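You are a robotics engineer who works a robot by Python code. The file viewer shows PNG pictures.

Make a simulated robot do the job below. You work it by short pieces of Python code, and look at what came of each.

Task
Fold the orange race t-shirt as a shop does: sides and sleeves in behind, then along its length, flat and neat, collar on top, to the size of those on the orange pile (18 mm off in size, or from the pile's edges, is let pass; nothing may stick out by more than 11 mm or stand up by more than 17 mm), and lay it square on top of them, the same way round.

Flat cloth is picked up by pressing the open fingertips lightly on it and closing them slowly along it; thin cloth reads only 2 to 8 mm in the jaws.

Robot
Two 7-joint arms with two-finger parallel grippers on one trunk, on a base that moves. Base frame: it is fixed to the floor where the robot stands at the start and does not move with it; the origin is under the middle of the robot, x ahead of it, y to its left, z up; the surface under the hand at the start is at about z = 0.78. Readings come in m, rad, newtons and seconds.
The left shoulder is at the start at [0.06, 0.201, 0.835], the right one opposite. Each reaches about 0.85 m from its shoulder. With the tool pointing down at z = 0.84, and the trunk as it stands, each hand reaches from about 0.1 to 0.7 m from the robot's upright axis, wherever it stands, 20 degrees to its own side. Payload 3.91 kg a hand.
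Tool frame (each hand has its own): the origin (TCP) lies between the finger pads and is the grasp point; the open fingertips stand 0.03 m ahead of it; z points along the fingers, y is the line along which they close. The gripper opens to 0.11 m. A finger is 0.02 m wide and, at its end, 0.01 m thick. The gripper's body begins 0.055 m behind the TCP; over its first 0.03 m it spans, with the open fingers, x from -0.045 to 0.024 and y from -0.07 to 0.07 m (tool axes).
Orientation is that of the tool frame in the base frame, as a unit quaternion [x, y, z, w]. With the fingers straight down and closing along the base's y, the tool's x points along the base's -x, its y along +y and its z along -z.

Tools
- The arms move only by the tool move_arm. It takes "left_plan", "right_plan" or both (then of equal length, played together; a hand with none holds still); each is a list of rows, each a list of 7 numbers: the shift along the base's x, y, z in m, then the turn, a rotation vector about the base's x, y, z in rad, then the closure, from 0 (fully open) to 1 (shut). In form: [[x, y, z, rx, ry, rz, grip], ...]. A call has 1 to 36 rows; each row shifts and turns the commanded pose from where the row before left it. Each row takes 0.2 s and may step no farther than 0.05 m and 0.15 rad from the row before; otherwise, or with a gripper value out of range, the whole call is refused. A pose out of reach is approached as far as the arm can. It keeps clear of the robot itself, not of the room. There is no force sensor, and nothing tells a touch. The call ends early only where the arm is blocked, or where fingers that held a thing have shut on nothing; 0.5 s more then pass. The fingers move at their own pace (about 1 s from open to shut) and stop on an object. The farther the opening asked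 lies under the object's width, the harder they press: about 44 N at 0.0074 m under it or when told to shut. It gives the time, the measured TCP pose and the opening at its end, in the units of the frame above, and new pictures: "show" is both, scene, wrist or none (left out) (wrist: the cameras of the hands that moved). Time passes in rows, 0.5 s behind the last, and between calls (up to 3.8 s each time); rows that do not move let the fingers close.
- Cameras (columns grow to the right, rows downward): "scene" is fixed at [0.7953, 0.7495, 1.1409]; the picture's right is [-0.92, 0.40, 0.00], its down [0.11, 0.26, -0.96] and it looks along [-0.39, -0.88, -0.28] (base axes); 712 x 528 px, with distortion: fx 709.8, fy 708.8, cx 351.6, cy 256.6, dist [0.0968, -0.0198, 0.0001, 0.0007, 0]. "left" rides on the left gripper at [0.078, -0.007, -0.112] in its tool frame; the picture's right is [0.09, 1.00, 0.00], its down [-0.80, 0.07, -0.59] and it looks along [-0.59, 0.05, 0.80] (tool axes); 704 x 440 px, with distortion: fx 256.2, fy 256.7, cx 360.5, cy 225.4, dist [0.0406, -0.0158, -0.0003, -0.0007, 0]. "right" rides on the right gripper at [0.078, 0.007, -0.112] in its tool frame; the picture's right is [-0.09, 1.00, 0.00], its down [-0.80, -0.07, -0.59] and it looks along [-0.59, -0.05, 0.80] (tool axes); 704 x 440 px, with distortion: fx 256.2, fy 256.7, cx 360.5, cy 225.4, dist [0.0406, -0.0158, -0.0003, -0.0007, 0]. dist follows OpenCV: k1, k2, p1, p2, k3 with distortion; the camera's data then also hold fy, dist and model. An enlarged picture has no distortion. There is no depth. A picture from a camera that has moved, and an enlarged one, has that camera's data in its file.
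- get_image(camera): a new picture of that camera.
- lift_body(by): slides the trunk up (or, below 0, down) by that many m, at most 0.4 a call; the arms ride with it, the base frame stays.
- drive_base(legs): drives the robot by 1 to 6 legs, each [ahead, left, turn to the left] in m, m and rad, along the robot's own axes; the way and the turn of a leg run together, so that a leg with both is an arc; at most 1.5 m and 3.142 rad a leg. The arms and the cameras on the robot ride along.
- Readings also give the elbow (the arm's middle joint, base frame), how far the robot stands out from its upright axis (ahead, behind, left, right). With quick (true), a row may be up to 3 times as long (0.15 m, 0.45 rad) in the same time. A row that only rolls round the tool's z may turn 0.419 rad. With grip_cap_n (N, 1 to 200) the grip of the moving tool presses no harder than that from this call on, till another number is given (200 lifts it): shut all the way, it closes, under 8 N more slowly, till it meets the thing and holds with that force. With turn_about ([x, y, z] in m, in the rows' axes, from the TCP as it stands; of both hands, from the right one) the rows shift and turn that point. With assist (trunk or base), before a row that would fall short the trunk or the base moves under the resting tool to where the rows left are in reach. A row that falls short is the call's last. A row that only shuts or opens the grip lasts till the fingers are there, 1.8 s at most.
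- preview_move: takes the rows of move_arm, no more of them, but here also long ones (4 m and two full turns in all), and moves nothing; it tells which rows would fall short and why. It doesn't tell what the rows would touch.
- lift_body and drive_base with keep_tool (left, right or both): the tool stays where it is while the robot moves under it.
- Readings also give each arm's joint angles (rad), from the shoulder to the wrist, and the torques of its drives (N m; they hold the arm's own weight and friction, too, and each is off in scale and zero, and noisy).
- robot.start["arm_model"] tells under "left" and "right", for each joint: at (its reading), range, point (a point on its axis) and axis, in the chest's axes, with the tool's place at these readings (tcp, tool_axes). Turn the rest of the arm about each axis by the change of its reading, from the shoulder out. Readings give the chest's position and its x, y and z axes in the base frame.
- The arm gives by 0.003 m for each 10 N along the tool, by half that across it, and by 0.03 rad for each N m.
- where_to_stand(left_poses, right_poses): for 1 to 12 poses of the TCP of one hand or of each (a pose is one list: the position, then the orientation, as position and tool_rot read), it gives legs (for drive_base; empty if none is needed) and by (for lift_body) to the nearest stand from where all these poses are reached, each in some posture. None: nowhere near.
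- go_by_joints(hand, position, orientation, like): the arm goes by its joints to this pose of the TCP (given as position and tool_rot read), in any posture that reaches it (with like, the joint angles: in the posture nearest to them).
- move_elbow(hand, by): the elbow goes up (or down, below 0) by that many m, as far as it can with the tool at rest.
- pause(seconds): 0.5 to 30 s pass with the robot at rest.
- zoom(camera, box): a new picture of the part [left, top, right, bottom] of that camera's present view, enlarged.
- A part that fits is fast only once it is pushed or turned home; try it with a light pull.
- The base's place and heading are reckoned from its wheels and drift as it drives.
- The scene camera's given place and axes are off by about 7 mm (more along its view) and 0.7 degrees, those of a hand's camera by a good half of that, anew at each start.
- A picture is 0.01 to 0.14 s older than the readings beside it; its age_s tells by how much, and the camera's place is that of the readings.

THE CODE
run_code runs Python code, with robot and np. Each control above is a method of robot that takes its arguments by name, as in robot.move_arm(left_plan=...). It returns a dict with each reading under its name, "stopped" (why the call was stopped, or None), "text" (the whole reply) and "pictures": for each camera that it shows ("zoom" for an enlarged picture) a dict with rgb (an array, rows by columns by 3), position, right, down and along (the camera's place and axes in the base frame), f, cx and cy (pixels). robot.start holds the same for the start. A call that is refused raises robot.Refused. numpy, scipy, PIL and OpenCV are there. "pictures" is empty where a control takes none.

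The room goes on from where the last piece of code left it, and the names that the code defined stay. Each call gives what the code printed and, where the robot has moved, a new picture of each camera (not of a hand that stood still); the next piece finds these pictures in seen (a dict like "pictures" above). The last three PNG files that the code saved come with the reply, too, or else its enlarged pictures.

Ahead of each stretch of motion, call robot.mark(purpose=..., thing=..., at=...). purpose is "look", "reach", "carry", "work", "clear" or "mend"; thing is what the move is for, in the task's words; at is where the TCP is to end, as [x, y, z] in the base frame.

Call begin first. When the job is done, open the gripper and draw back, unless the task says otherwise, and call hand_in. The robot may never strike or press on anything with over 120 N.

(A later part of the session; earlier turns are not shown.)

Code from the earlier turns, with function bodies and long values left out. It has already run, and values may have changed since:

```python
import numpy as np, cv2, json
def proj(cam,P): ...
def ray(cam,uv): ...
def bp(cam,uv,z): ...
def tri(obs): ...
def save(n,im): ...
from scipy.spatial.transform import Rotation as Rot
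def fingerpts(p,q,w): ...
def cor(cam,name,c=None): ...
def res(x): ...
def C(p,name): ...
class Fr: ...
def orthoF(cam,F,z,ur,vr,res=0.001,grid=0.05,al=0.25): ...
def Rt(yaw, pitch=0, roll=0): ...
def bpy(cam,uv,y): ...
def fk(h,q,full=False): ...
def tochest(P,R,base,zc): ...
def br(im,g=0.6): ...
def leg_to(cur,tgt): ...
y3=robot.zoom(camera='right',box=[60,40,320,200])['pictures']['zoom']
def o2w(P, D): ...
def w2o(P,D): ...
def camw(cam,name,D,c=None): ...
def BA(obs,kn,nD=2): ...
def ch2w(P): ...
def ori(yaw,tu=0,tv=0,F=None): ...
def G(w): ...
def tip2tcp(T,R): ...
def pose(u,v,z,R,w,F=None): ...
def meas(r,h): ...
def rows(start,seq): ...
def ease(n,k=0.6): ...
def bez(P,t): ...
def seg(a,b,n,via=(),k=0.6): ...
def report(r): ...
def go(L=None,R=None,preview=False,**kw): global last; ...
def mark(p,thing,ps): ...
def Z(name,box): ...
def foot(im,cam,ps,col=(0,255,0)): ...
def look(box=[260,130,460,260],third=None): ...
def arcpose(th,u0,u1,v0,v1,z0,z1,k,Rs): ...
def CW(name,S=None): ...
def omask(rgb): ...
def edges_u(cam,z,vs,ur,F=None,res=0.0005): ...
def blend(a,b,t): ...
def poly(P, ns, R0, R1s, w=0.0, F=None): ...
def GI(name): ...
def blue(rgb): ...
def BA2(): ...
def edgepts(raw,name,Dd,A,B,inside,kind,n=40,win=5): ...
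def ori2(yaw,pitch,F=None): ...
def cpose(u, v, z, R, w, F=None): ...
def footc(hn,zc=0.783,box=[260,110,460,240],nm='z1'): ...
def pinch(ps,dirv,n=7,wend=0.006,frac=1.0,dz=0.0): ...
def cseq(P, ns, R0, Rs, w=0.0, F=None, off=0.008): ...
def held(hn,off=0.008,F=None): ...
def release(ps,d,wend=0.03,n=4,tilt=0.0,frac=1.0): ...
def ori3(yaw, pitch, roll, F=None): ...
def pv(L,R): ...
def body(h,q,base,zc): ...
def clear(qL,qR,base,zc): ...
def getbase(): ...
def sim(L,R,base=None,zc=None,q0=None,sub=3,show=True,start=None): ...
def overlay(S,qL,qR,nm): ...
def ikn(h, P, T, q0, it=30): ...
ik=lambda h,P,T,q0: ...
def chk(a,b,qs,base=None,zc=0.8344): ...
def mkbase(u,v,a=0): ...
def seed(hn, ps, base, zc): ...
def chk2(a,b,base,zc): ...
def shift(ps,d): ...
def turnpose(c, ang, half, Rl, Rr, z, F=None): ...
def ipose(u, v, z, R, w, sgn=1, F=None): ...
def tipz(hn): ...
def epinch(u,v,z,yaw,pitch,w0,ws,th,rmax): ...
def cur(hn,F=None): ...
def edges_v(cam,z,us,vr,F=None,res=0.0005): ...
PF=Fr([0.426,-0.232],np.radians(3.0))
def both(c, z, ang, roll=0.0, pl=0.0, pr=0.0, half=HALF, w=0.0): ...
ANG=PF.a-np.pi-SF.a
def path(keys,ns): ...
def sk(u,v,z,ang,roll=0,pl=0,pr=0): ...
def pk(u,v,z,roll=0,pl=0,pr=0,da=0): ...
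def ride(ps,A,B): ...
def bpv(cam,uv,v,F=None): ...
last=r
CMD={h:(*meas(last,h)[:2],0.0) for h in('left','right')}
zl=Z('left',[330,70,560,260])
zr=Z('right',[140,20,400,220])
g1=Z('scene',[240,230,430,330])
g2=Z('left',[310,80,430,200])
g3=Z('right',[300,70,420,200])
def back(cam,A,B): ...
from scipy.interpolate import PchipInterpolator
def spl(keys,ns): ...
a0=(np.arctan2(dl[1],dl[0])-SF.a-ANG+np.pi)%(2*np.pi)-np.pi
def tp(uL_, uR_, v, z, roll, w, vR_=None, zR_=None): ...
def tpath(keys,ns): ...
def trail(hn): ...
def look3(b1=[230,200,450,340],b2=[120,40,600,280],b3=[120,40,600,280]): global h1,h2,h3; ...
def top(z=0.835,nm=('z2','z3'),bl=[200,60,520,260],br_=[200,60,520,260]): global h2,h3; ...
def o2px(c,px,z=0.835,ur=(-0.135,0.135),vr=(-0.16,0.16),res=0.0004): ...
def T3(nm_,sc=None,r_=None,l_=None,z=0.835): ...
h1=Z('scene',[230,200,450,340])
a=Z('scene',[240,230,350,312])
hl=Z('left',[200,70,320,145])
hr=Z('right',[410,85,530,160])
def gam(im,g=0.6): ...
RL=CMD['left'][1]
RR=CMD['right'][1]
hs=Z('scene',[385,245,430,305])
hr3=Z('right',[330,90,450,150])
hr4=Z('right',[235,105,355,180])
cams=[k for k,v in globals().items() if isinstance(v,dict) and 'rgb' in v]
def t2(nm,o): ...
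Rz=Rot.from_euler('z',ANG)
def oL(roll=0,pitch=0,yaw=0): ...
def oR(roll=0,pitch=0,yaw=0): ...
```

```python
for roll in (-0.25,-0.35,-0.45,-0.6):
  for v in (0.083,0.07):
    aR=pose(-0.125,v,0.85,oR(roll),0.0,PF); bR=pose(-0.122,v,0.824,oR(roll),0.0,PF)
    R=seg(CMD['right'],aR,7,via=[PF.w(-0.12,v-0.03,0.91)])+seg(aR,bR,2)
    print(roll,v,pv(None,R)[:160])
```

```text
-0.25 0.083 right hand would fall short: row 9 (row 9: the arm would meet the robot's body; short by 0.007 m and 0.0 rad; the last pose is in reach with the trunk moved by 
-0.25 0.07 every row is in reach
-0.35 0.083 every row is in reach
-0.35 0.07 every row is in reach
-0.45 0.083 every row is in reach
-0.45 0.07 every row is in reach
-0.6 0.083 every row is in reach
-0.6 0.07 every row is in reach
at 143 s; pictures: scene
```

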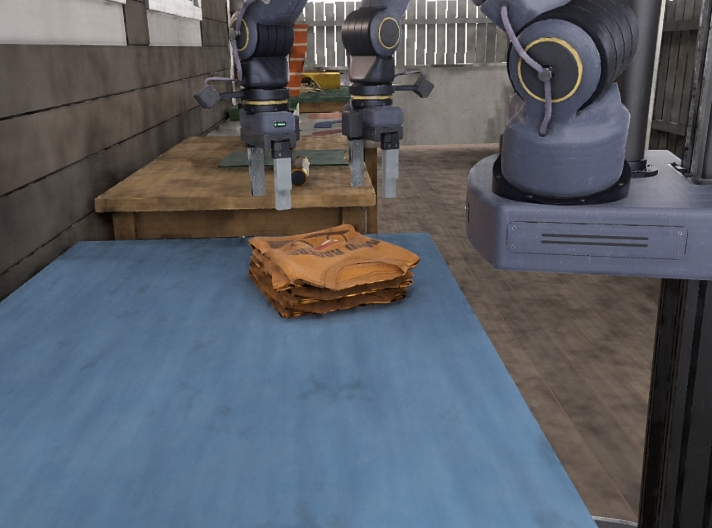

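```python
RRl=oR(-0.4)
aL=pose(0.138,0.075,0.85,RL,0.0,PF); bL=pose(0.135,0.075,0.817,RL,0.0,PF)
aR=pose(-0.126,0.081,0.855,RRl,0.0,PF); bR=pose(-0.122,0.081,0.8258,RRl,0.0,PF)
L=seg(CMD['left'],bL,10,via=[PF.w(0.13,0.06,0.925),PF.w(0.14,0.075,0.88)])
R=seg(CMD['right'],bR,10,via=[PF.w(-0.118,0.05,0.925),PF.w(-0.127,0.081,0.885)])
# fingers shut early, while still high
L=[(p,r,max(0,0.1*(1-(i+1)/5))) for i,(p,r,w) in enumerate(L)]; R=[(p,r,max(0,0.1*(1-(i+1)/5))) for i,(p,r,w) in enumerate(R)]
for a_,b_ in zip(L,R): print(np.round(PF.l(a_[0]),3),round(a_[2],3),np.round(PF.l(b_[0]),3))
t=pv(L,R); print(t); q,wst=sim(L,R,show=False); print(wst)
if 'every row' in t and wst>0.02:
    mark('reach','hem corners of the orange race t-shirt',bL); go(L,R)
    a=Z('scene',[240,230,350,312]); save('z1',a['rgb'])
    hl=Z('left',[150,40,560,300]); hr=Z('right',[150,40,560,300]); save('z2',gam(hl['rgb'],0.8)); save('z3',gam(hr['rgb'],0.7))
    print(PF.l(meas(last,'left')[0]),PF.l(meas(last,'right')[0]))
```

```text
[ 0.092 -0.003  0.925] 0.08 [-0.09  -0.004  0.925]
[0.102 0.014 0.922] 0.06 [-0.098  0.011  0.923]
[0.112 0.031 0.917] 0.04 [-0.105  0.027  0.918]
[0.122 0.046 0.908] 0.02 [-0.112  0.043  0.91 ]
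[0.129 0.058 0.895] 0 [-0.118  0.057  0.898]
[0.133 0.066 0.878] 0 [-0.121  0.068  0.883]
[0.136 0.071 0.86 ] 0 [-0.123  0.075  0.866]
[0.136 0.074 0.843] 0 [-0.123  0.079  0.85 ]
[0.136 0.075 0.828] 0 [-0.123  0.081  0.836]
[0.135 0.075 0.817] 0 [-0.122  0.081  0.826]
every row is in reach
0.0642495094902501
left_plan 10 max step 0.021 0.000
right_plan 10 max step 0.018 0.052
left tip [-0.05   -0.0876  0.8171] err [-0.0002  0.0001  0.0001] rot err 0.005 w 0.0 q [-0.173, 0.934, -0.22, 1.838, -0.421, 0.428, -2.046] tau [-4.89, -14.51, 1.51, -2.42, -0.05, -0.1, 0.11]
right tip [-0.287  -0.185   0.8252] err [ 0.0008  0.     -0.0006] rot err 0.006 w 0.0 q [-0.295, 1.03, 0.131, 2.213, -0.354, 0.141, 0.106] tau [-4.36, -11.09, 2.57, 0.11, 0.07, -0.08, -0.03]
stopped None chest [0.1, -0.0297, 1.1321] t 145.7
[0.1349 0.0751 0.8171] [-0.1213  0.0807  0.8252]
at 146 s; pictures: scene, right, left, z1.png, z2.png, z3.png
```

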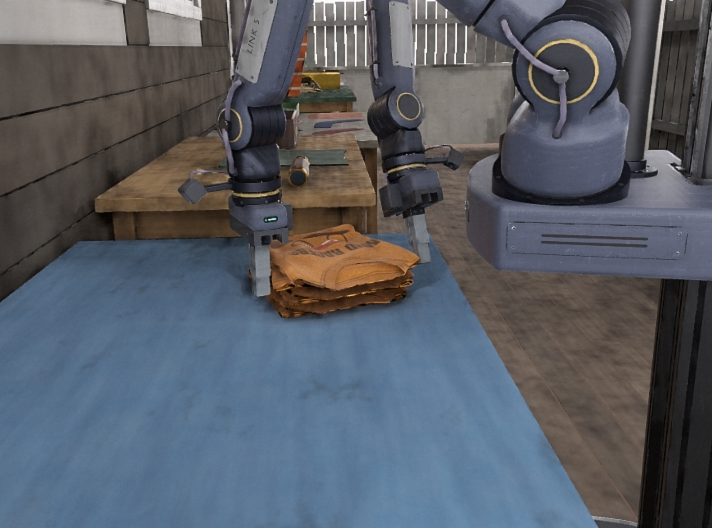

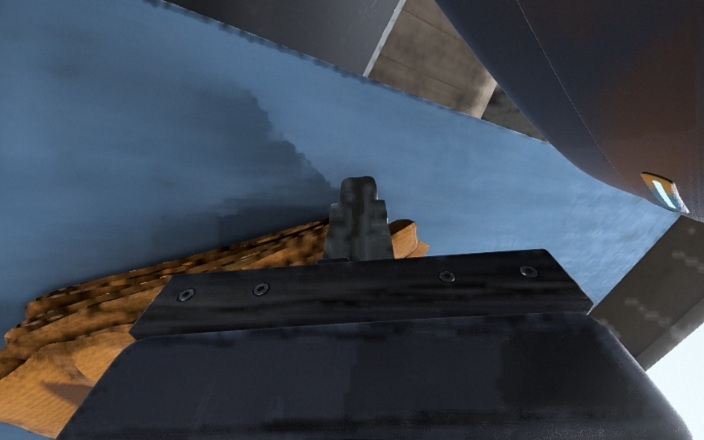

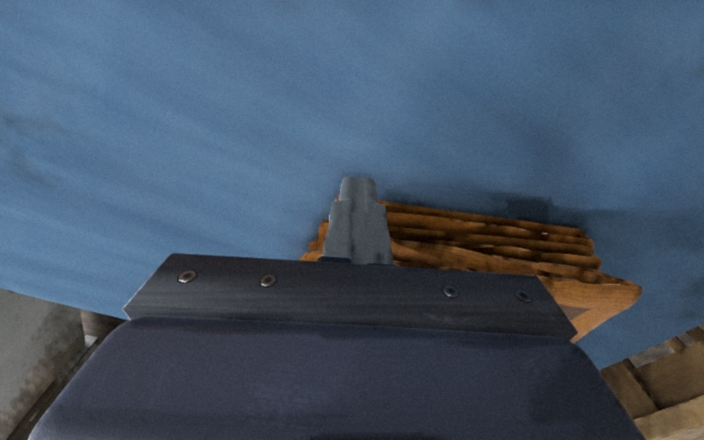

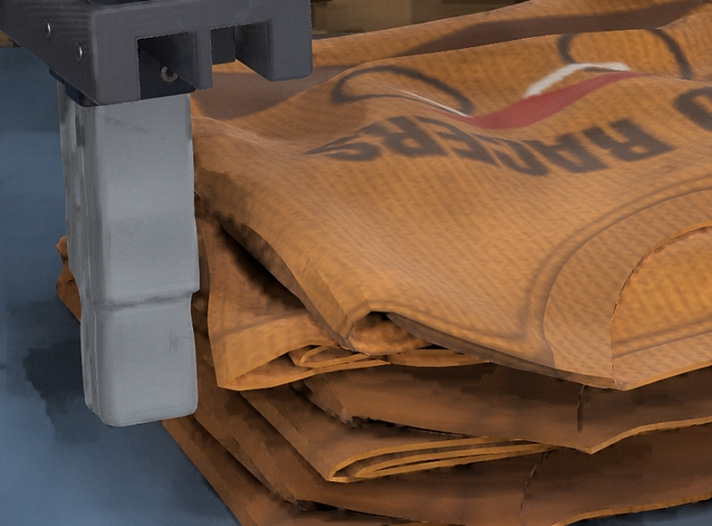

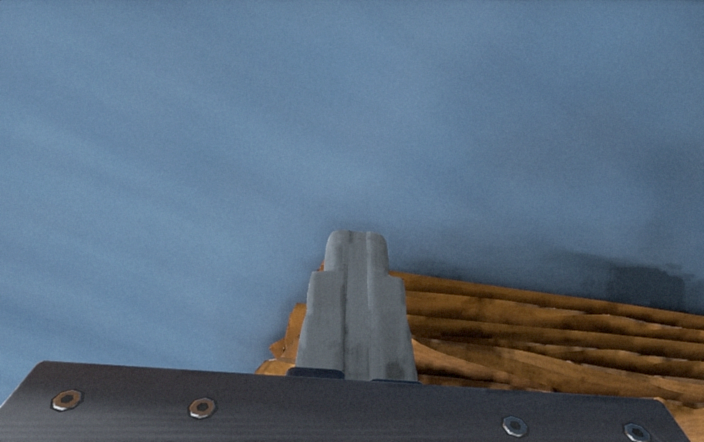

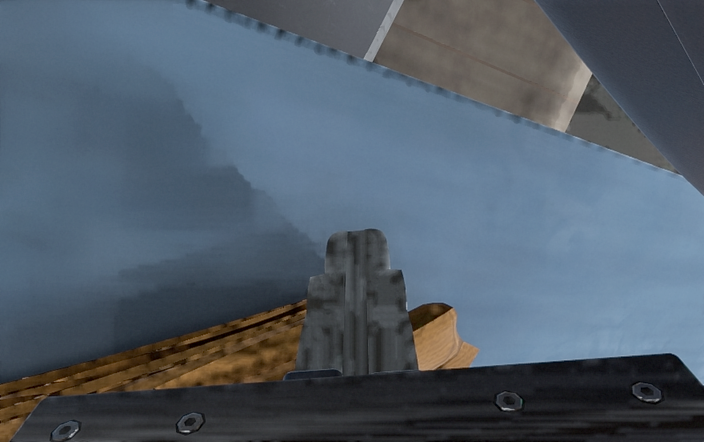

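```python
kl=Z('left',[500,205,660,345]); kr=Z('right',[0,285,150,435]); save('z1',gam(kl['rgb'],0.7)); save('z2',gam(kr['rgb'],0.6))
ks=Z('scene',[385,225,445,305]); save('z3',gam(ks['rgb'],0.7))
print(PF.l(kl['position']),PF.l(kr['position']))
```

```text
[0.212  0.0806 0.9565] [-0.199   0.0325  0.958 ]
at 146 s; pictures: z1.png, z2.png, z3.png
```

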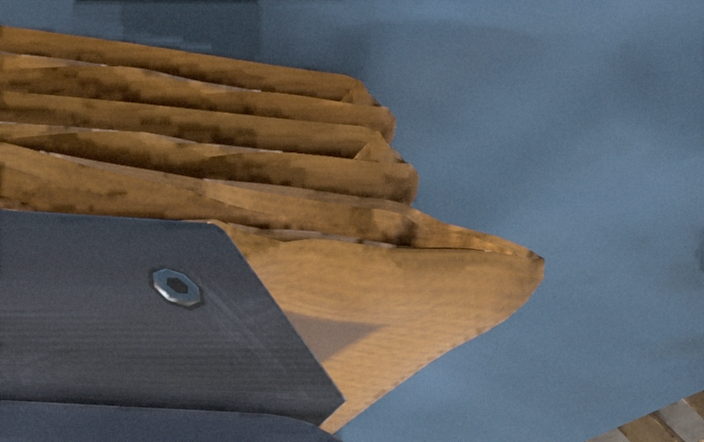

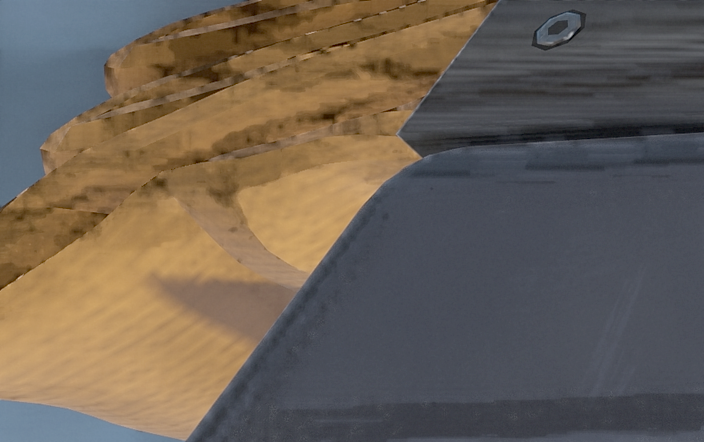

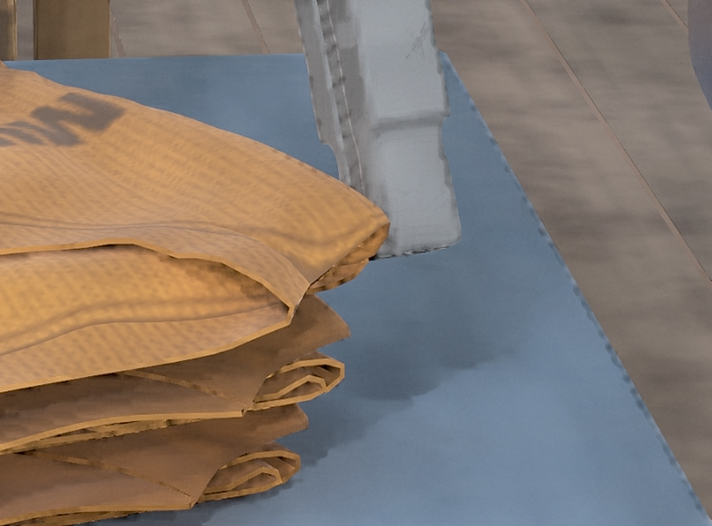

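```python
for z in (0.808,0.812,0.816,0.82): print('pile top far fold',z,np.round(PF.l(bp(kl,np.array([[417,178],[413,203]]),z)),4))
for z in (0.79,0.795): print('pile low far fold',z,np.round(PF.l(bp(kl,np.array([[395,120]]),z)),4))
for z in (0.836,0.84,0.844): print('ours far fold',z,np.round(PF.l(bp(kl,np.array([[544,262]]),z)),4))
for z in (0.808,0.812,0.816): print('pile top near fold',z,np.round(PF.l(bp(kr,np.array([[41,152]]),z)),4))
for z in (0.79,0.795): print('pile low near fold',z,np.round(PF.l(bp(kr,np.array([[104,72]]),z)),4))
t2('ours far fold',[(kl,(544,262)),(a0,(55,68))]) if 'a0' in globals() else None
t2('ours far fold',[(kl,(544,262)),(h1,(59,167))])
t2('pile top far fold',[(kl,(417,178)),(h1,(65,223))])
t2('pile low far fold',[(kl,(395,120)),(h1,(60,258))])
save('z1',gam(g2['rgb'],0.8)); save('z2',gam(g3['rgb'],0.8)); save('z3',g1['rgb'])
```

```text
pile top far fold 0.808 [[ 0.0823 -0.122   0.808 ]
 [ 0.0736 -0.1268  0.808 ]]
pile top far fold 0.812 [[ 0.0857 -0.1166  0.812 ]
 [ 0.0773 -0.1212  0.812 ]]
pile top far fold 0.816 [[ 0.0892 -0.1111  0.816 ]
 [ 0.0811 -0.1156  0.816 ]]
pile top far fold 0.82 [[ 0.0927 -0.1057  0.82  ]
 [ 0.0848 -0.11    0.82  ]]
pile low far fold 0.79 [[ 0.0865 -0.127   0.79  ]]
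pile low far fold 0.795 [[ 0.0902 -0.1208  0.795 ]]
ours far fold 0.836 [[ 0.0844 -0.1289  0.836 ]]
ours far fold 0.84 [[ 0.0886 -0.1219  0.84  ]]
ours far fold 0.844 [[ 0.0928 -0.115   0.844 ]]
pile top near fold 0.808 [[-0.0849 -0.1218  0.808 ]]
pile top near fold 0.812 [[-0.0879 -0.1177  0.812 ]]
pile top near fold 0.816 [[-0.091  -0.1136  0.816 ]]
pile low near fold 0.79 [[-0.0858 -0.12    0.79  ]]
pile low near fold 0.795 [[-0.0892 -0.1155  0.795 ]]
Traceback (most recent call last):
  File "code102", line 6, in <module>
    t2('ours far fold',[(kl,(544,262)),(a0,(55,68))]) if 'a0' in globals() else None
    ~~^^^^^^^^^^^^^^^^^^^^^^^^^^^^^^^^^^^^^^^^^^^^^^^
  File "code97", line 2, in t2
    p,e=tri(o); print(nm,np.round(PF.l(p),4),[list(map(float,a)) for a in e]); return PF.l(p)
        ~~~^^^
  File "code2", line 27, in tri
    r=ray(cam,uv)[0]; M=np.eye(3)-np.outer(r,r); A+=M;b+=M@cam['position']
      ~~~^^^^^^^^
  File "code2", line 16, in ray
    K=np.array([[cam['f'],0,cam['cx']],[0,cam.get('fy',cam['f']),cam['cy']],[0,0,1]])
                 ~~~^^^^^
IndexError: invalid index to scalar variable.
at 146 s; pictures: none, as the robot has not moved
```

```python
t2('ours far fold',[(kl,(544,262)),(h1,(59,167))])
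t2('pile top far fold',[(kl,(417,178)),(h1,(65,223))])
t2('pile low far fold',[(kl,(395,120)),(h1,(60,258))])
save('z1',gam(g2['rgb'],0.8)); save('z2',gam(g3['rgb'],0.8)); save('z3',g1['rgb'])
```

```text
ours far fold [ 0.09   -0.1189  0.8421] [[0.2, 2.4], [-0.6, 0.8]]
pile top far fold [ 0.09   -0.111   0.8156] [[0.3, -3.4], [1.2, -1.1]]
pile low far fold [ 0.0906 -0.1213  0.7942] [[0.6, -2.7], [1.1, -0.9]]
at 146 s; pictures: z1.png, z2.png, z3.png
```

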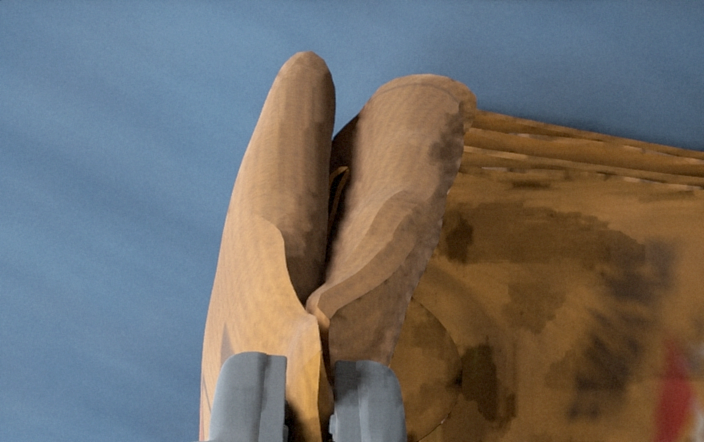

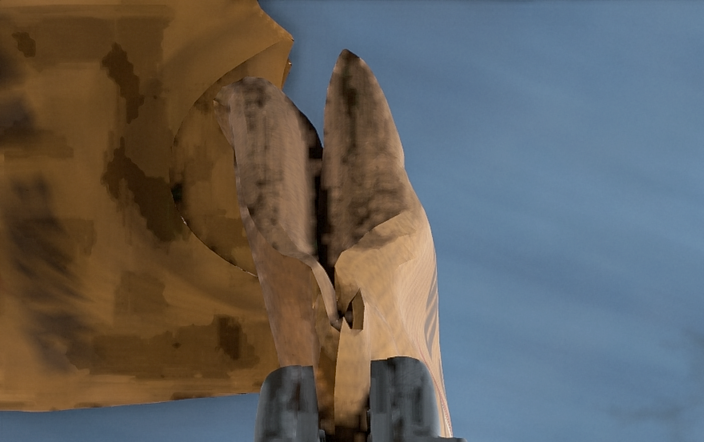

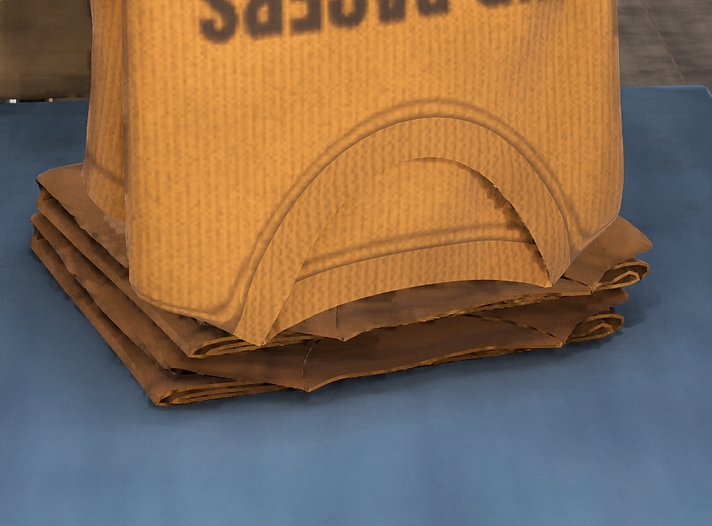

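```python
ims=[]
for nm in ('z6','zf','y3','e3','w1','w4','f3','zr'):
    cm=globals()[nm]; im=cv2.resize(gam(cm['rgb'],0.7),(470,295)); cv2.putText(im,nm,(5,20),0,0.7,(255,255,0),2); ims.append(im)
ims.append(np.zeros_like(ims[0]))
save('z1',np.vstack([np.hstack(ims[i:i+3]) for i in (0,3,6)]))
```

```text
at 146 s; pictures: z1.png
```

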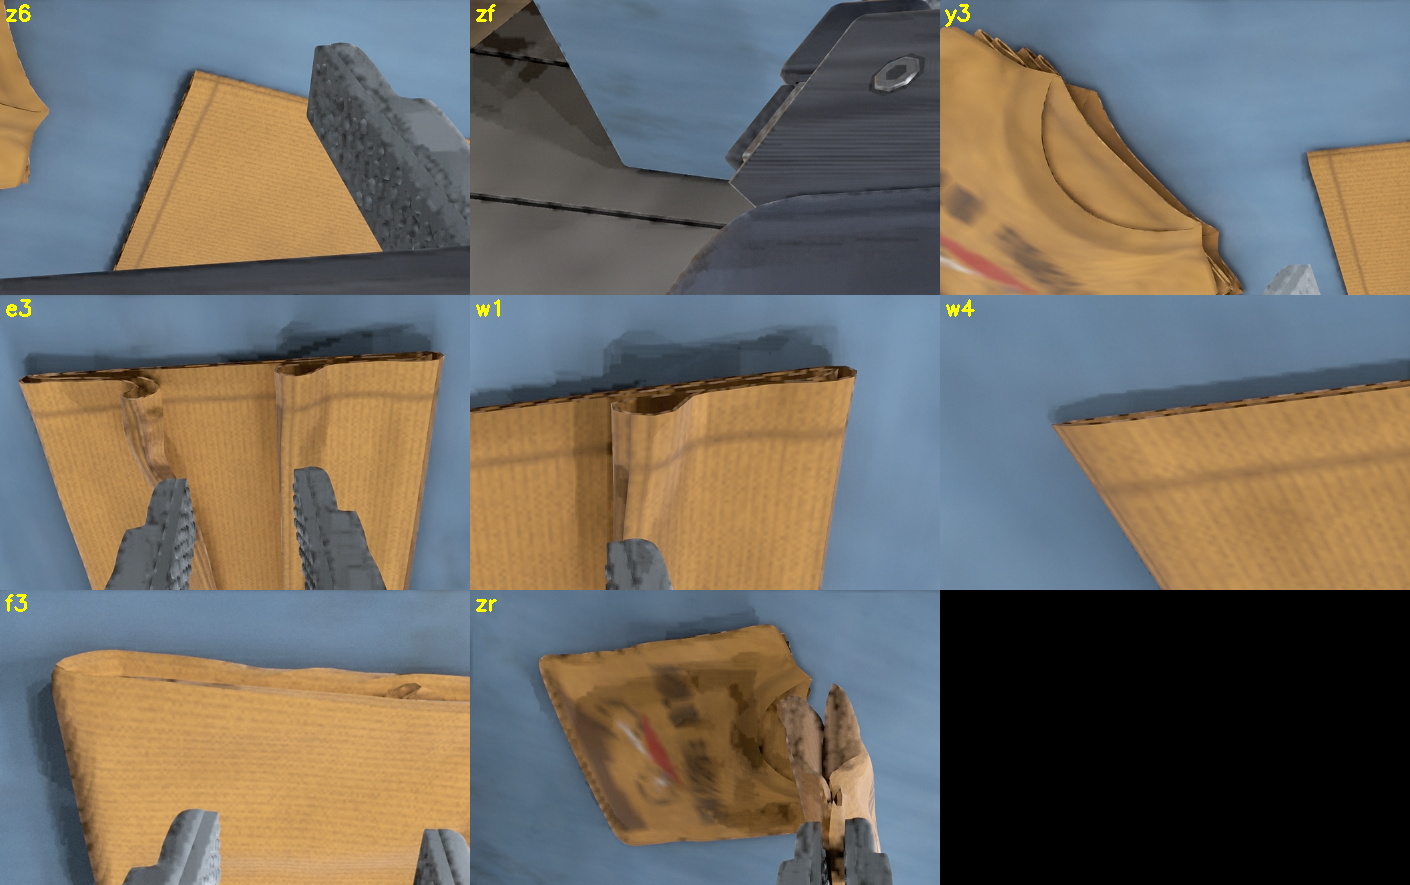

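```python
save('z1',gam(orthoF(zr,PF,0.815,(-0.135,0.135),(-0.16,0.16),res=0.0004,grid=0.02,al=0.15),0.6))
save('z2',gam(orthoF(zl,PF,0.815,(-0.135,0.135),(-0.16,0.16),res=0.0004,grid=0.02,al=0.15),0.6))
save('z3',gam(orthoF(y3,PF,0.815,(-0.135,0.135),(-0.16,0.16),res=0.0004,grid=0.02,al=0.15),0.6))
```

```text
at 146 s; pictures: z1.png, z2.png, z3.png
```

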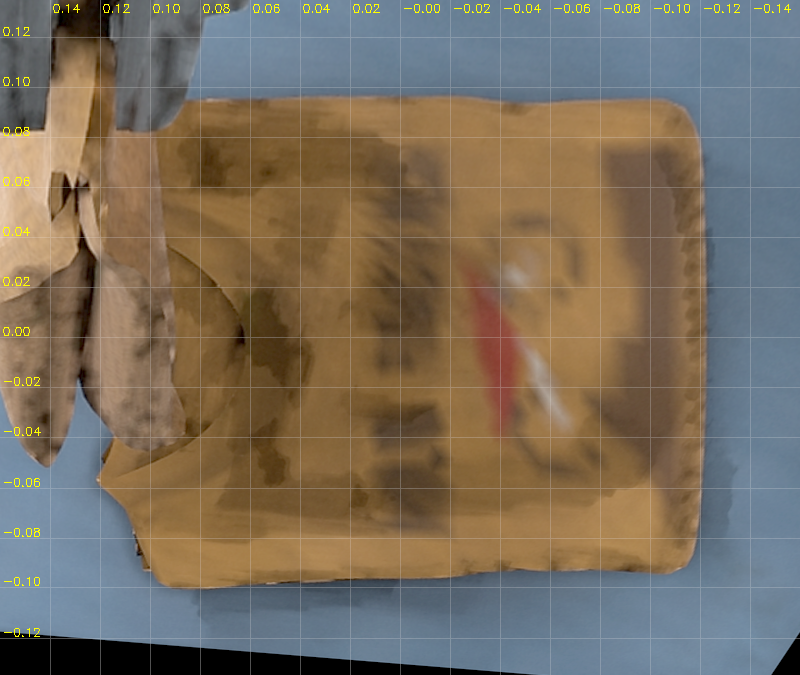

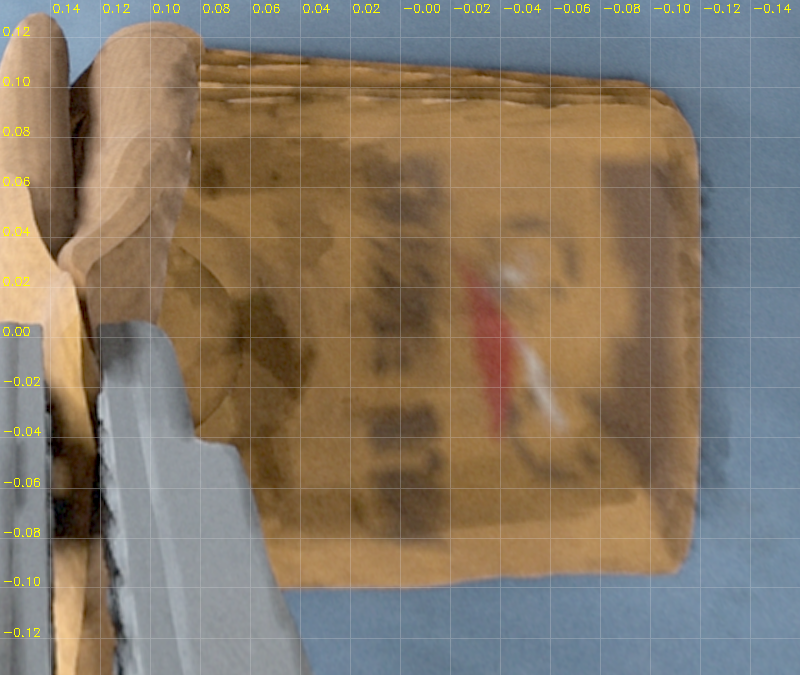

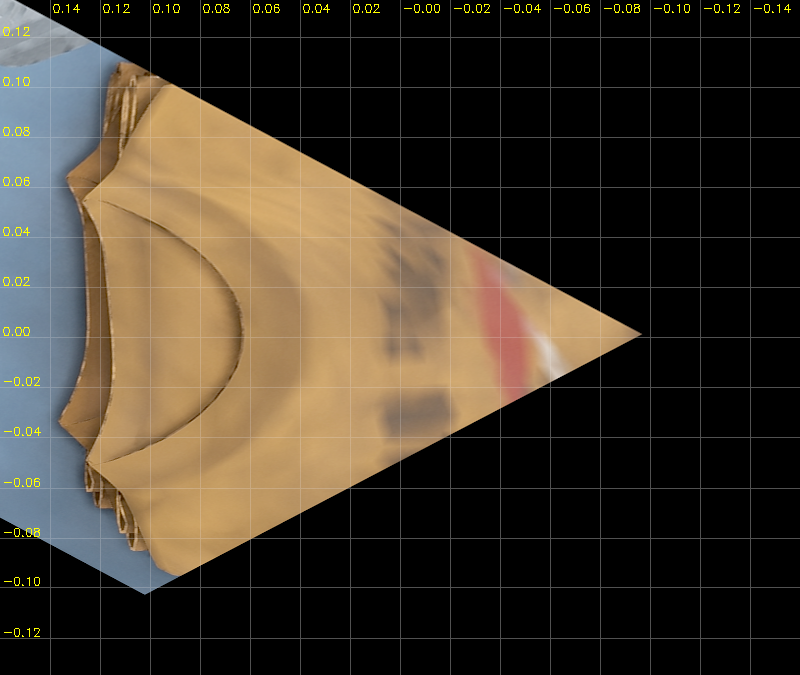

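```python
kL=np.array([[0.135,0.075,0.817],[0.129,0.075,0.818],[0.124,0.075,0.8218],[0.1195,0.075,0.8228],[0.115,0.075,0.823],[0.1105,0.075,0.823],[0.106,0.075,0.823],[0.102,0.075,0.823]])
kR=[(-0.118,),(-0.114,),(-0.112,),(-0.111,),(-0.1105,),(-0.110,),(-0.110,)]
L=[pose(*k,RL,0.0,PF) for k in kL[1:]]; R=[pose(k[0],0.081,0.8265,RRl,0.0,PF) for k in kR]
t=pv(L,R); print(t); q,wst=sim(L,R,show=False); print(wst)
if 'every row' in t and wst>0.02:
    mark('work','hem corners of the orange race t-shirt',L[-1]); go(L,R)
    a=Z('scene',[240,230,350,312]); save('z1',a['rgb'])
    h1=Z('scene',[230,200,450,340]); save('z2',h1['rgb'])
    hl=Z('left',[250,150,470,290]); save('z3',gam(hl['rgb'],0.7))
    print(PF.l(meas(last,'left')[0]),PF.l(meas(last,'right')[0]))
```

```text
every row is in reach
0.10630779491826346
left_plan 7 max step 0.006 0.000
right_plan 7 max step 0.004 0.000
left tip [-0.0804 -0.1017  0.8228] err [-0.0004 -0.0009 -0.0002] rot err 0.003 w 0.0 q [-0.262, 0.918, -0.246, 1.93, -0.424, 0.374, -1.967] tau [-4.88, -13.13, 1.24, -1.87, -0.04, -0.14, 0.15]
right tip [-0.2759 -0.1803  0.826 ] err [ 0.0008 -0.0001 -0.0005] rot err 0.006 w 0.0 q [-0.293, 1.035, 0.145, 2.175, -0.349, 0.178, 0.106] tau [-4.62, -11.76, 2.71, -0.15, 0.09, -0.11, -0.02]
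stopped None chest [0.0999, -0.0297, 1.1321] t 147.5
[0.1013 0.0743 0.8228] [-0.1093  0.0806  0.826 ]
at 148 s; pictures: scene, right, left, z1.png, z2.png, z3.png
```

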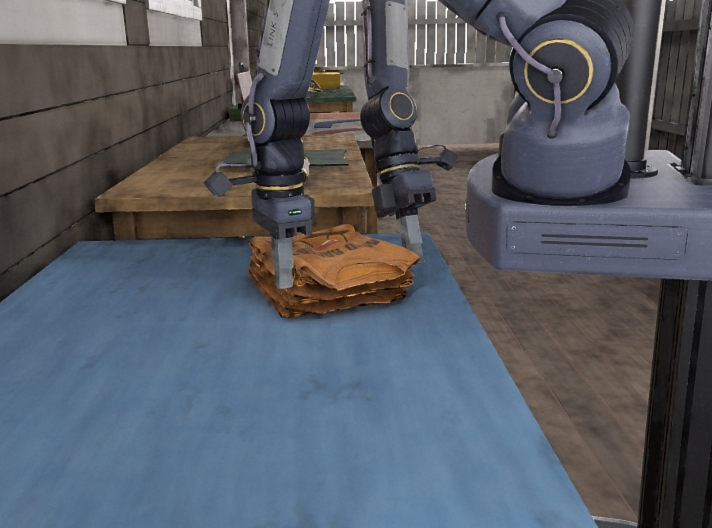

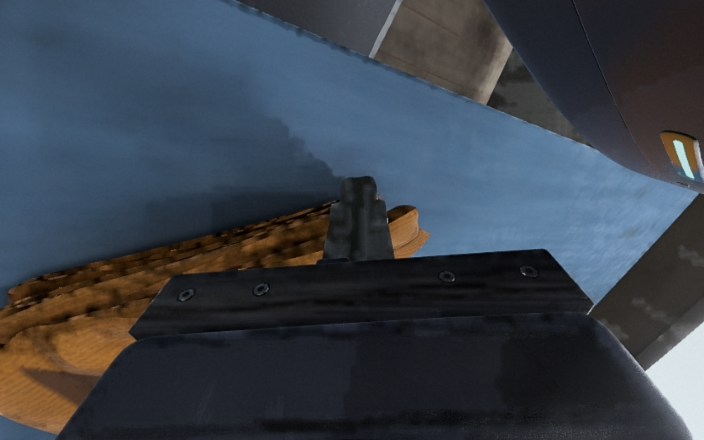

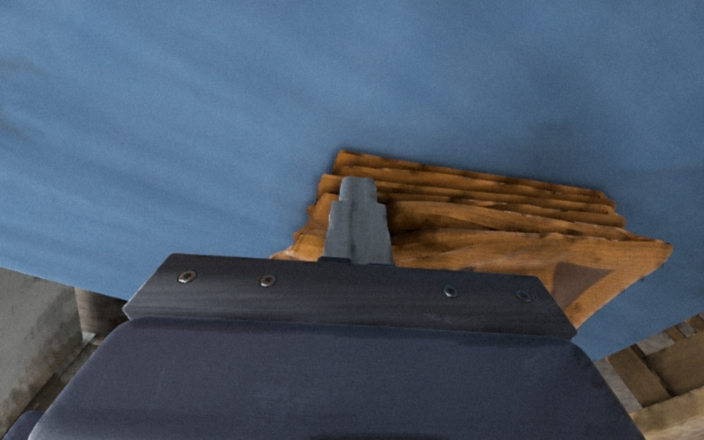

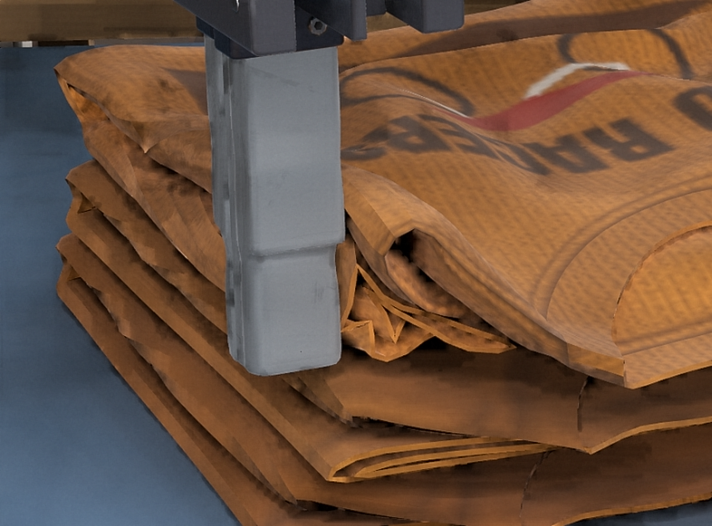

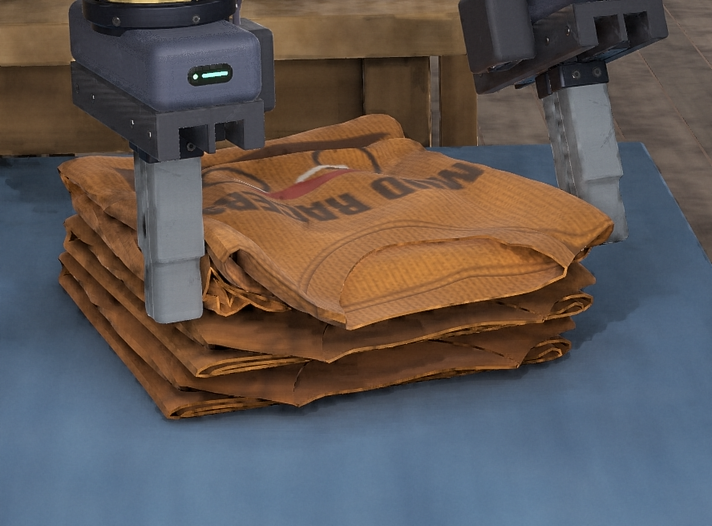

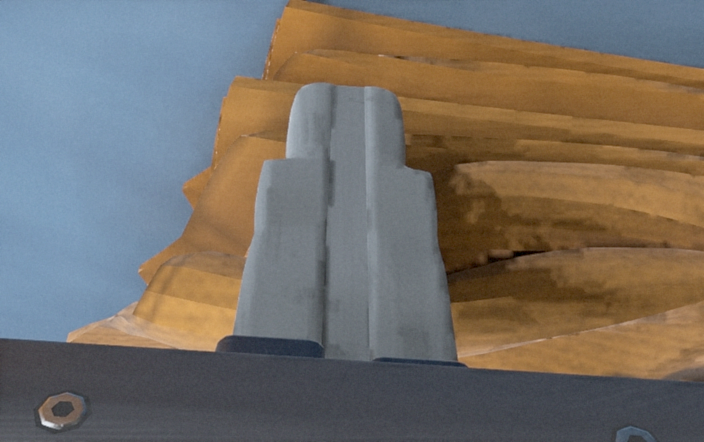

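```python
m1=Z('scene',[280,255,330,297]); save('z1',gam(m1['rgb'],0.7))
m2=Z('left',[270,170,480,290]); save('z2',gam(m2['rgb'],0.6))
for nm,P in (('fingertip inner collar corner',(0.0913,0.0843,0.8228)),('z .835',(0.0913,0.0843,0.835)),('z .845',(0.0913,0.0843,0.845)),('u .08',(0.08,0.0843,0.8228)),('u .06',(0.06,0.0843,0.8228))): print(nm,np.round(proj(m1,PF.w(*P)),0))
```

```text
fingertip inner collar corner [204. 403.]
z .835 [200. 300.]
z .845 [197. 214.]
u .08 [298. 388.]
u .06 [463. 361.]
at 148 s; pictures: z1.png, z2.png
```

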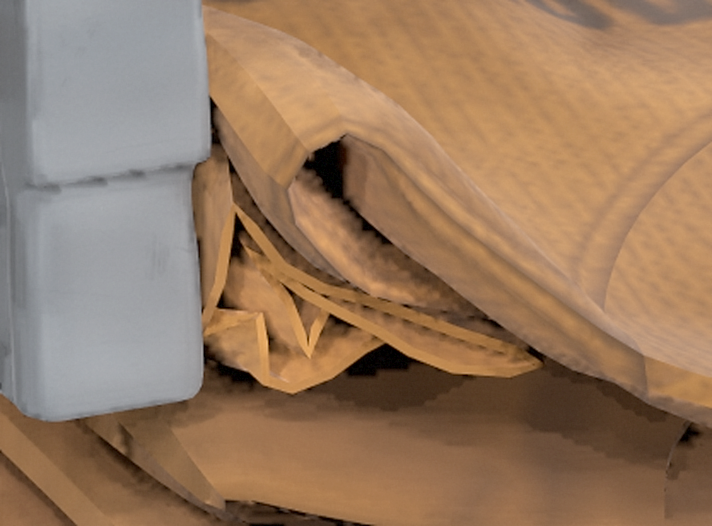

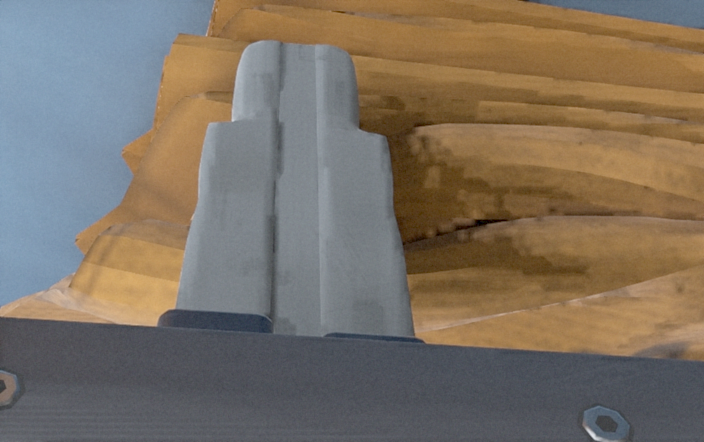

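```python
L=[pose(u_,0.075,z_,RL,0.0,PF) for u_,z_ in ((0.105,0.823),(0.110,0.823),(0.117,0.824),(0.125,0.827),(0.131,0.834))]
mark('clear','far hem corner of the orange race t-shirt',L[-1]); go(L,None)
a=Z('scene',[240,230,350,312]); save('z1',a['rgb'])
m1=Z('scene',[265,255,325,305]); save('z2',gam(m1['rgb'],0.7))
m2=Z('left',[270,170,480,290]); save('z3',gam(m2['rgb'],0.6))
for P in ((0.118,0.081,0.8213),(0.11,0.084,0.8228),(0.10,0.084,0.8228),(0.09,0.084,0.8228),(0.10,0.084,0.84)): print(P,np.round(proj(m1,PF.w(*P)),0))
```

```text
left_plan 5 max step 0.009 0.000
left tip [-0.0538 -0.0892  0.8342] err [-0.0003  0.0001  0.0002] rot err 0.005 w 0.0 q [-0.187, 0.887, -0.211, 1.861, -0.426, 0.459, -2.033] tau [-4.36, -13.93, 1.72, -2.88, 0.02, -0.02, 0.07]
right tip [-0.276  -0.1802  0.826 ] err [ 0.0008  0.0001 -0.0005] rot err 0.006 w 0.0 q [-0.293, 1.033, 0.145, 2.175, -0.349, 0.178, 0.106] tau [-4.56, -11.73, 2.76, -0.29, 0.12, -0.06, 0.0]
stopped None chest [0.1, -0.0295, 1.1321] t 149.0
(0.118, 0.081, 0.8213) [135. 374.]
(0.11, 0.084, 0.8228) [200. 360.]
(0.1, 0.084, 0.8228) [271. 349.]
(0.09, 0.084, 0.8228) [342. 337.]
(0.1, 0.084, 0.84) [266. 225.]
at 149 s; pictures: scene, left, z1.png, z2.png, z3.png
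```

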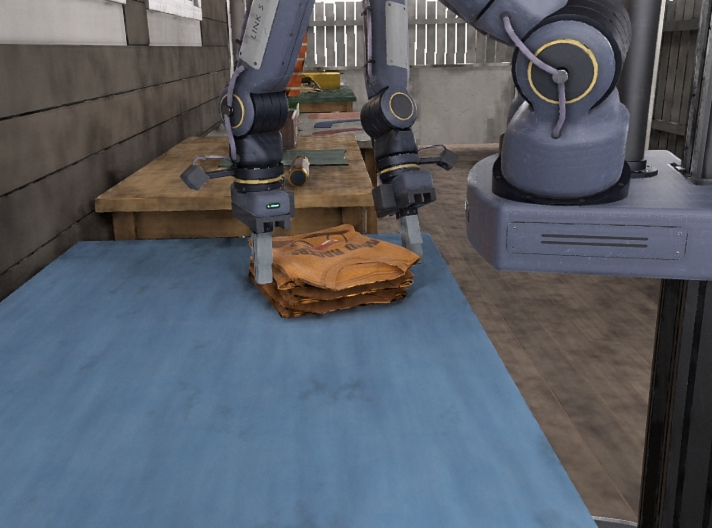

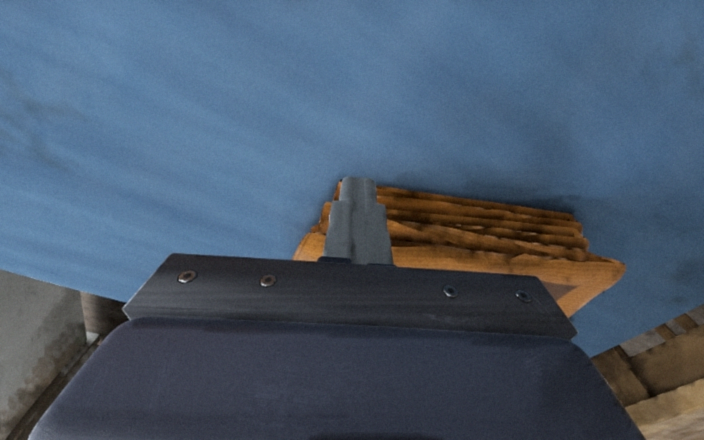

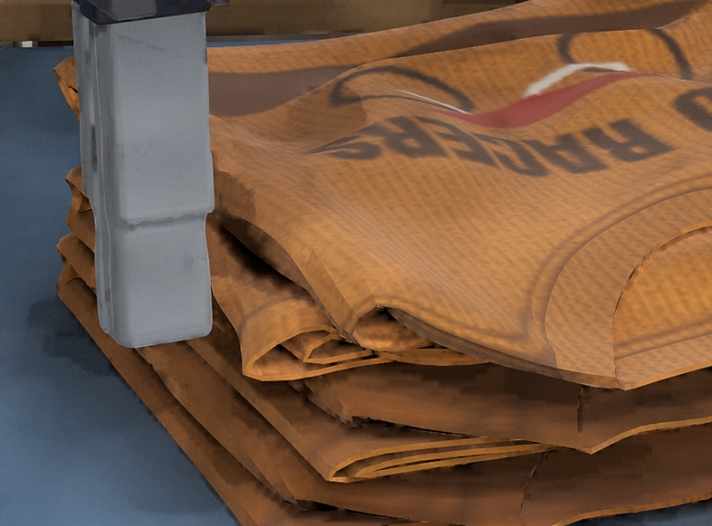

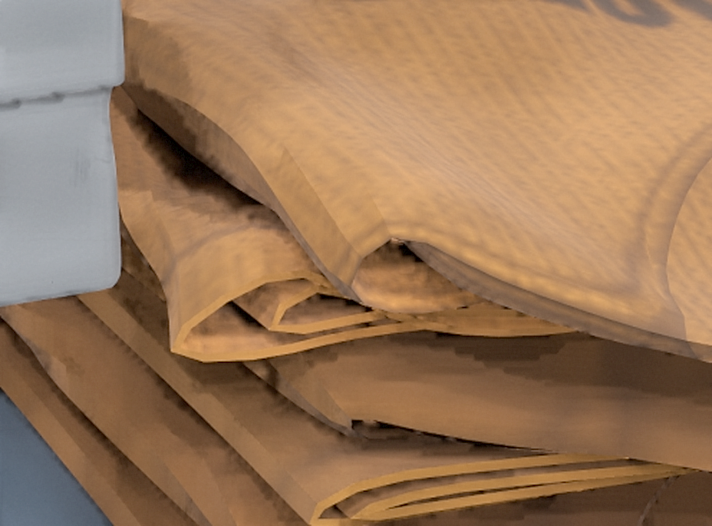

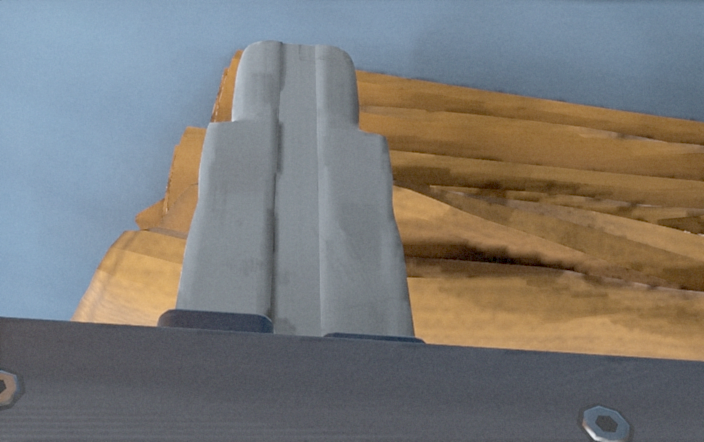

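```python
ks_=[(0.128,0.828),(0.123,0.8268),(0.1175,0.8268),(0.112,0.827),(0.1065,0.827),(0.101,0.827),(0.096,0.827),(0.091,0.827),(0.087,0.827)]
L=[pose(u_,0.074,z_,RL,0.0,PF) for u_,z_ in ks_]
t=pv(L,None); print(t); q,wst=sim(L,[CMD['right']]*len(L),show=False); print(wst)
if 'every row' in t and wst>0.02:
    mark('work','far hem corner of the orange race t-shirt',L[-1]); go(L,None)
    h1=Z('scene',[230,200,450,340]); save('z1',h1['rgb'])
    m1=Z('scene',[275,245,345,305]); save('z2',gam(m1['rgb'],0.7))
    m2=Z('left',[250,140,500,290]); save('z3',gam(m2['rgb'],0.6))
    for P in ((0.11,0.084,0.8228),(0.10,0.084,0.8228),(0.09,0.084,0.8228),(0.06,0.084,0.8228),(0.077,0.084,0.85)): print(P,np.round(proj(m1,PF.w(*P)),0))
```

```text
every row is in reach
0.09175055905084342
left_plan 9 max step 0.007 0.000
left tip [-0.0938 -0.108   0.827 ] err [-0.0004 -0.0002  0.    ] rot err 0.003 w 0.0 q [-0.298, 0.908, -0.25, 1.969, -0.435, 0.36, -1.923] tau [-4.73, -12.76, 1.23, -1.81, 0.02, -0.12, 0.14]
right tip [-0.276  -0.1804  0.826 ] err [ 0.0007 -0.0001 -0.0005] rot err 0.006 w 0.0 q [-0.293, 1.033, 0.145, 2.175, -0.349, 0.178, 0.106] tau [-4.53, -11.74, 2.84, -0.31, 0.11, -0.07, -0.02]
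stopped None chest [0.0999, -0.0297, 1.1321] t 151.0
(0.11, 0.084, 0.8228) [ 95. 388.]
(0.1, 0.084, 0.8228) [154. 378.]
(0.09, 0.084, 0.8228) [213. 369.]
(0.06, 0.084, 0.8228) [386. 340.]
(0.077, 0.084, 0.85) [283. 194.]
at 151 s; pictures: scene, left, z1.png, z2.png, z3.png
```

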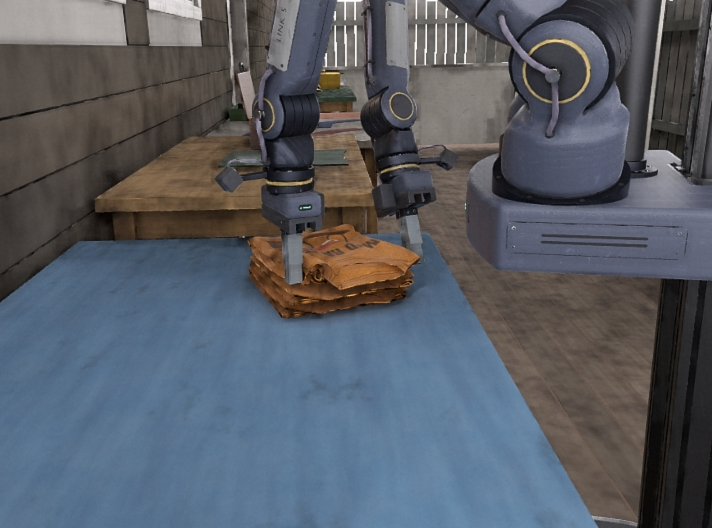

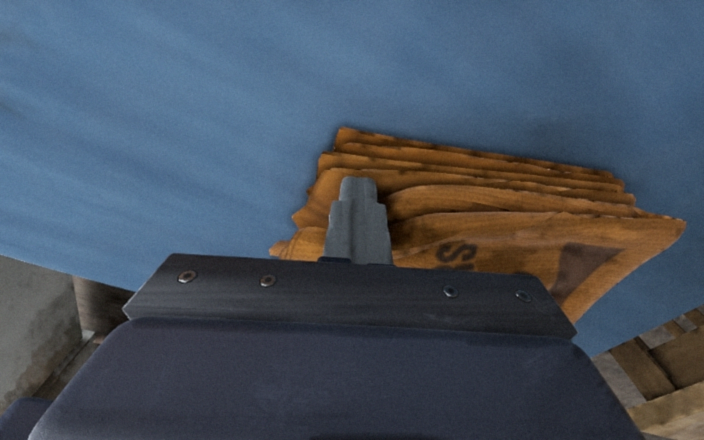

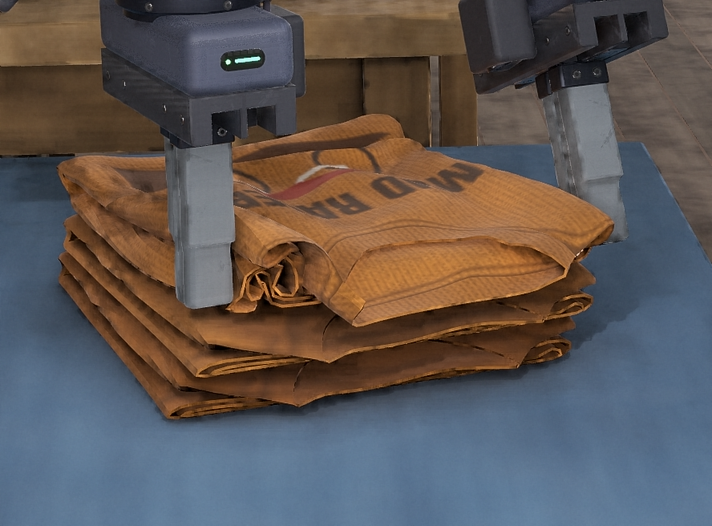

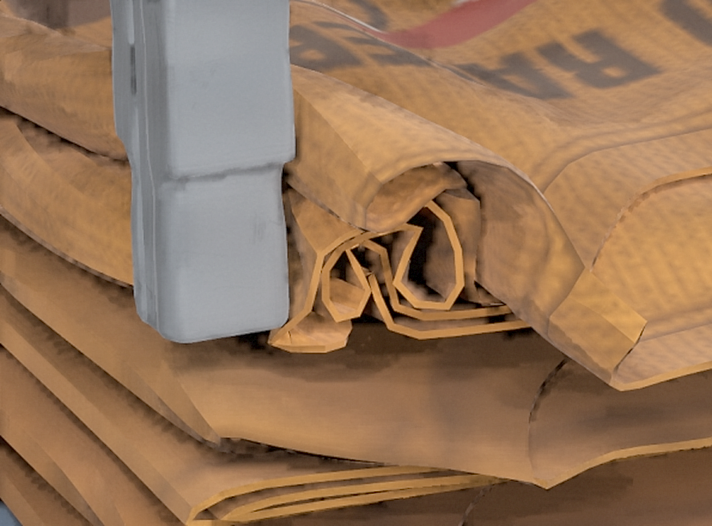

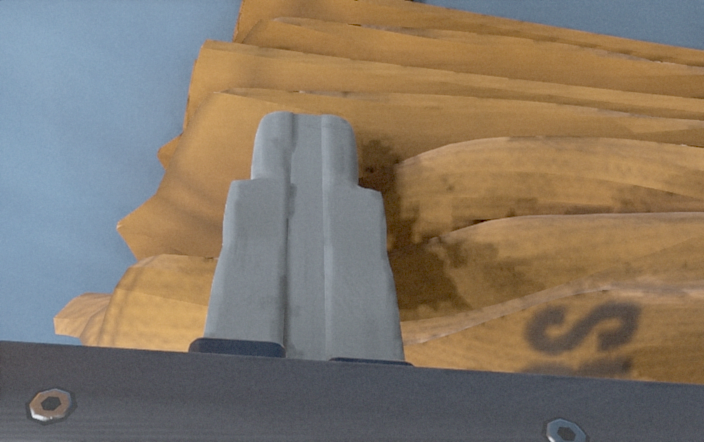

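```python
def scoop(th,Iu,Iz,v=0.074,w=0.0):
    # Iu,Iz: the inner lower corner of the closed left fingers, pitched by th (pointing to -u')
    return pose(Iu+0.01*np.cos(th),v,Iz-0.01*np.sin(th),Rot.from_rotvec(PF.v*th)*RL,w,PF)
def spath(keys,ns):
    K=np.array(keys,float); t=np.r_[0,np.cumsum(ns)]; f=PchipInterpolator(t,K); return [scoop(*f(i)) for i in range(1,t[-1]+1)]
d2=np.pi/180
L=spath([(0,0.077,0.827),(15*d2,0.076,0.831),(30*d2,0.074,0.836),(46*d2,0.071,0.841)],[2,2,3])
print(np.round(PF.l(L[-1][0]),4),np.round(L[-1][1].apply([0,0,1]),3))
t=pv(L,None); print(t); q,wst=sim(L,[CMD['right']]*len(L),show=True); print(wst)
for j in robot.start['arm_model']['left']['joints'] if isinstance(robot.start['arm_model']['left'],dict) and 'joints' in robot.start['arm_model']['left'] else []: print(j['range'])
L2=spath([(0,0.077,0.827),(60*d2,0.071,0.845)],[10]); print(pv(L2,None))
```

```text
[0.0779 0.074  0.8338] [-0.718 -0.038 -0.695]
every row is in reach
1 clr 0.096 5-5 err 0.000 0.000 [-0.12  0.9  -0.1   1.89 -0.38  0.51 -2.06] [-0.29  1.04  0.15  2.17 -0.35  0.19  0.11]
2 clr 0.110 5-5 err 0.000 0.000 [ 0.01  0.92  0.    1.8  -0.31  0.65 -2.18] [-0.29  1.04  0.15  2.17 -0.35  0.19  0.11]
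3 clr 0.123 5-5 err 0.000 0.000 [ 0.12  0.96  0.08  1.71 -0.24  0.8  -2.28] [-0.29  1.04  0.15  2.17 -0.35  0.19  0.11]
4 clr 0.136 5-5 err 0.000 0.000 [ 0.19  1.01  0.13  1.62 -0.19  0.93 -2.35] [-0.29  1.04  0.15  2.17 -0.35  0.19  0.11]
5 clr 0.145 7-5 err 0.000 0.000 [ 0.24  1.06  0.16  1.54 -0.15  1.05 -2.4 ] [-0.29  1.04  0.15  2.17 -0.35  0.19  0.11]
6 clr 0.144 7-5 err 0.000 0.000 [ 0.27  1.1   0.18  1.47 -0.12  1.15 -2.44] [-0.29  1.04  0.15  2.17 -0.35  0.19  0.11]
7 clr 0.143 7-5 err 0.000 0.000 [ 0.3   1.14  0.19  1.41 -0.09  1.23 -2.46] [-0.29  1.04  0.15  2.17 -0.35  0.19  0.11]
0.09615025050435172
every row is in reach
at 151 s; pictures: scene
```

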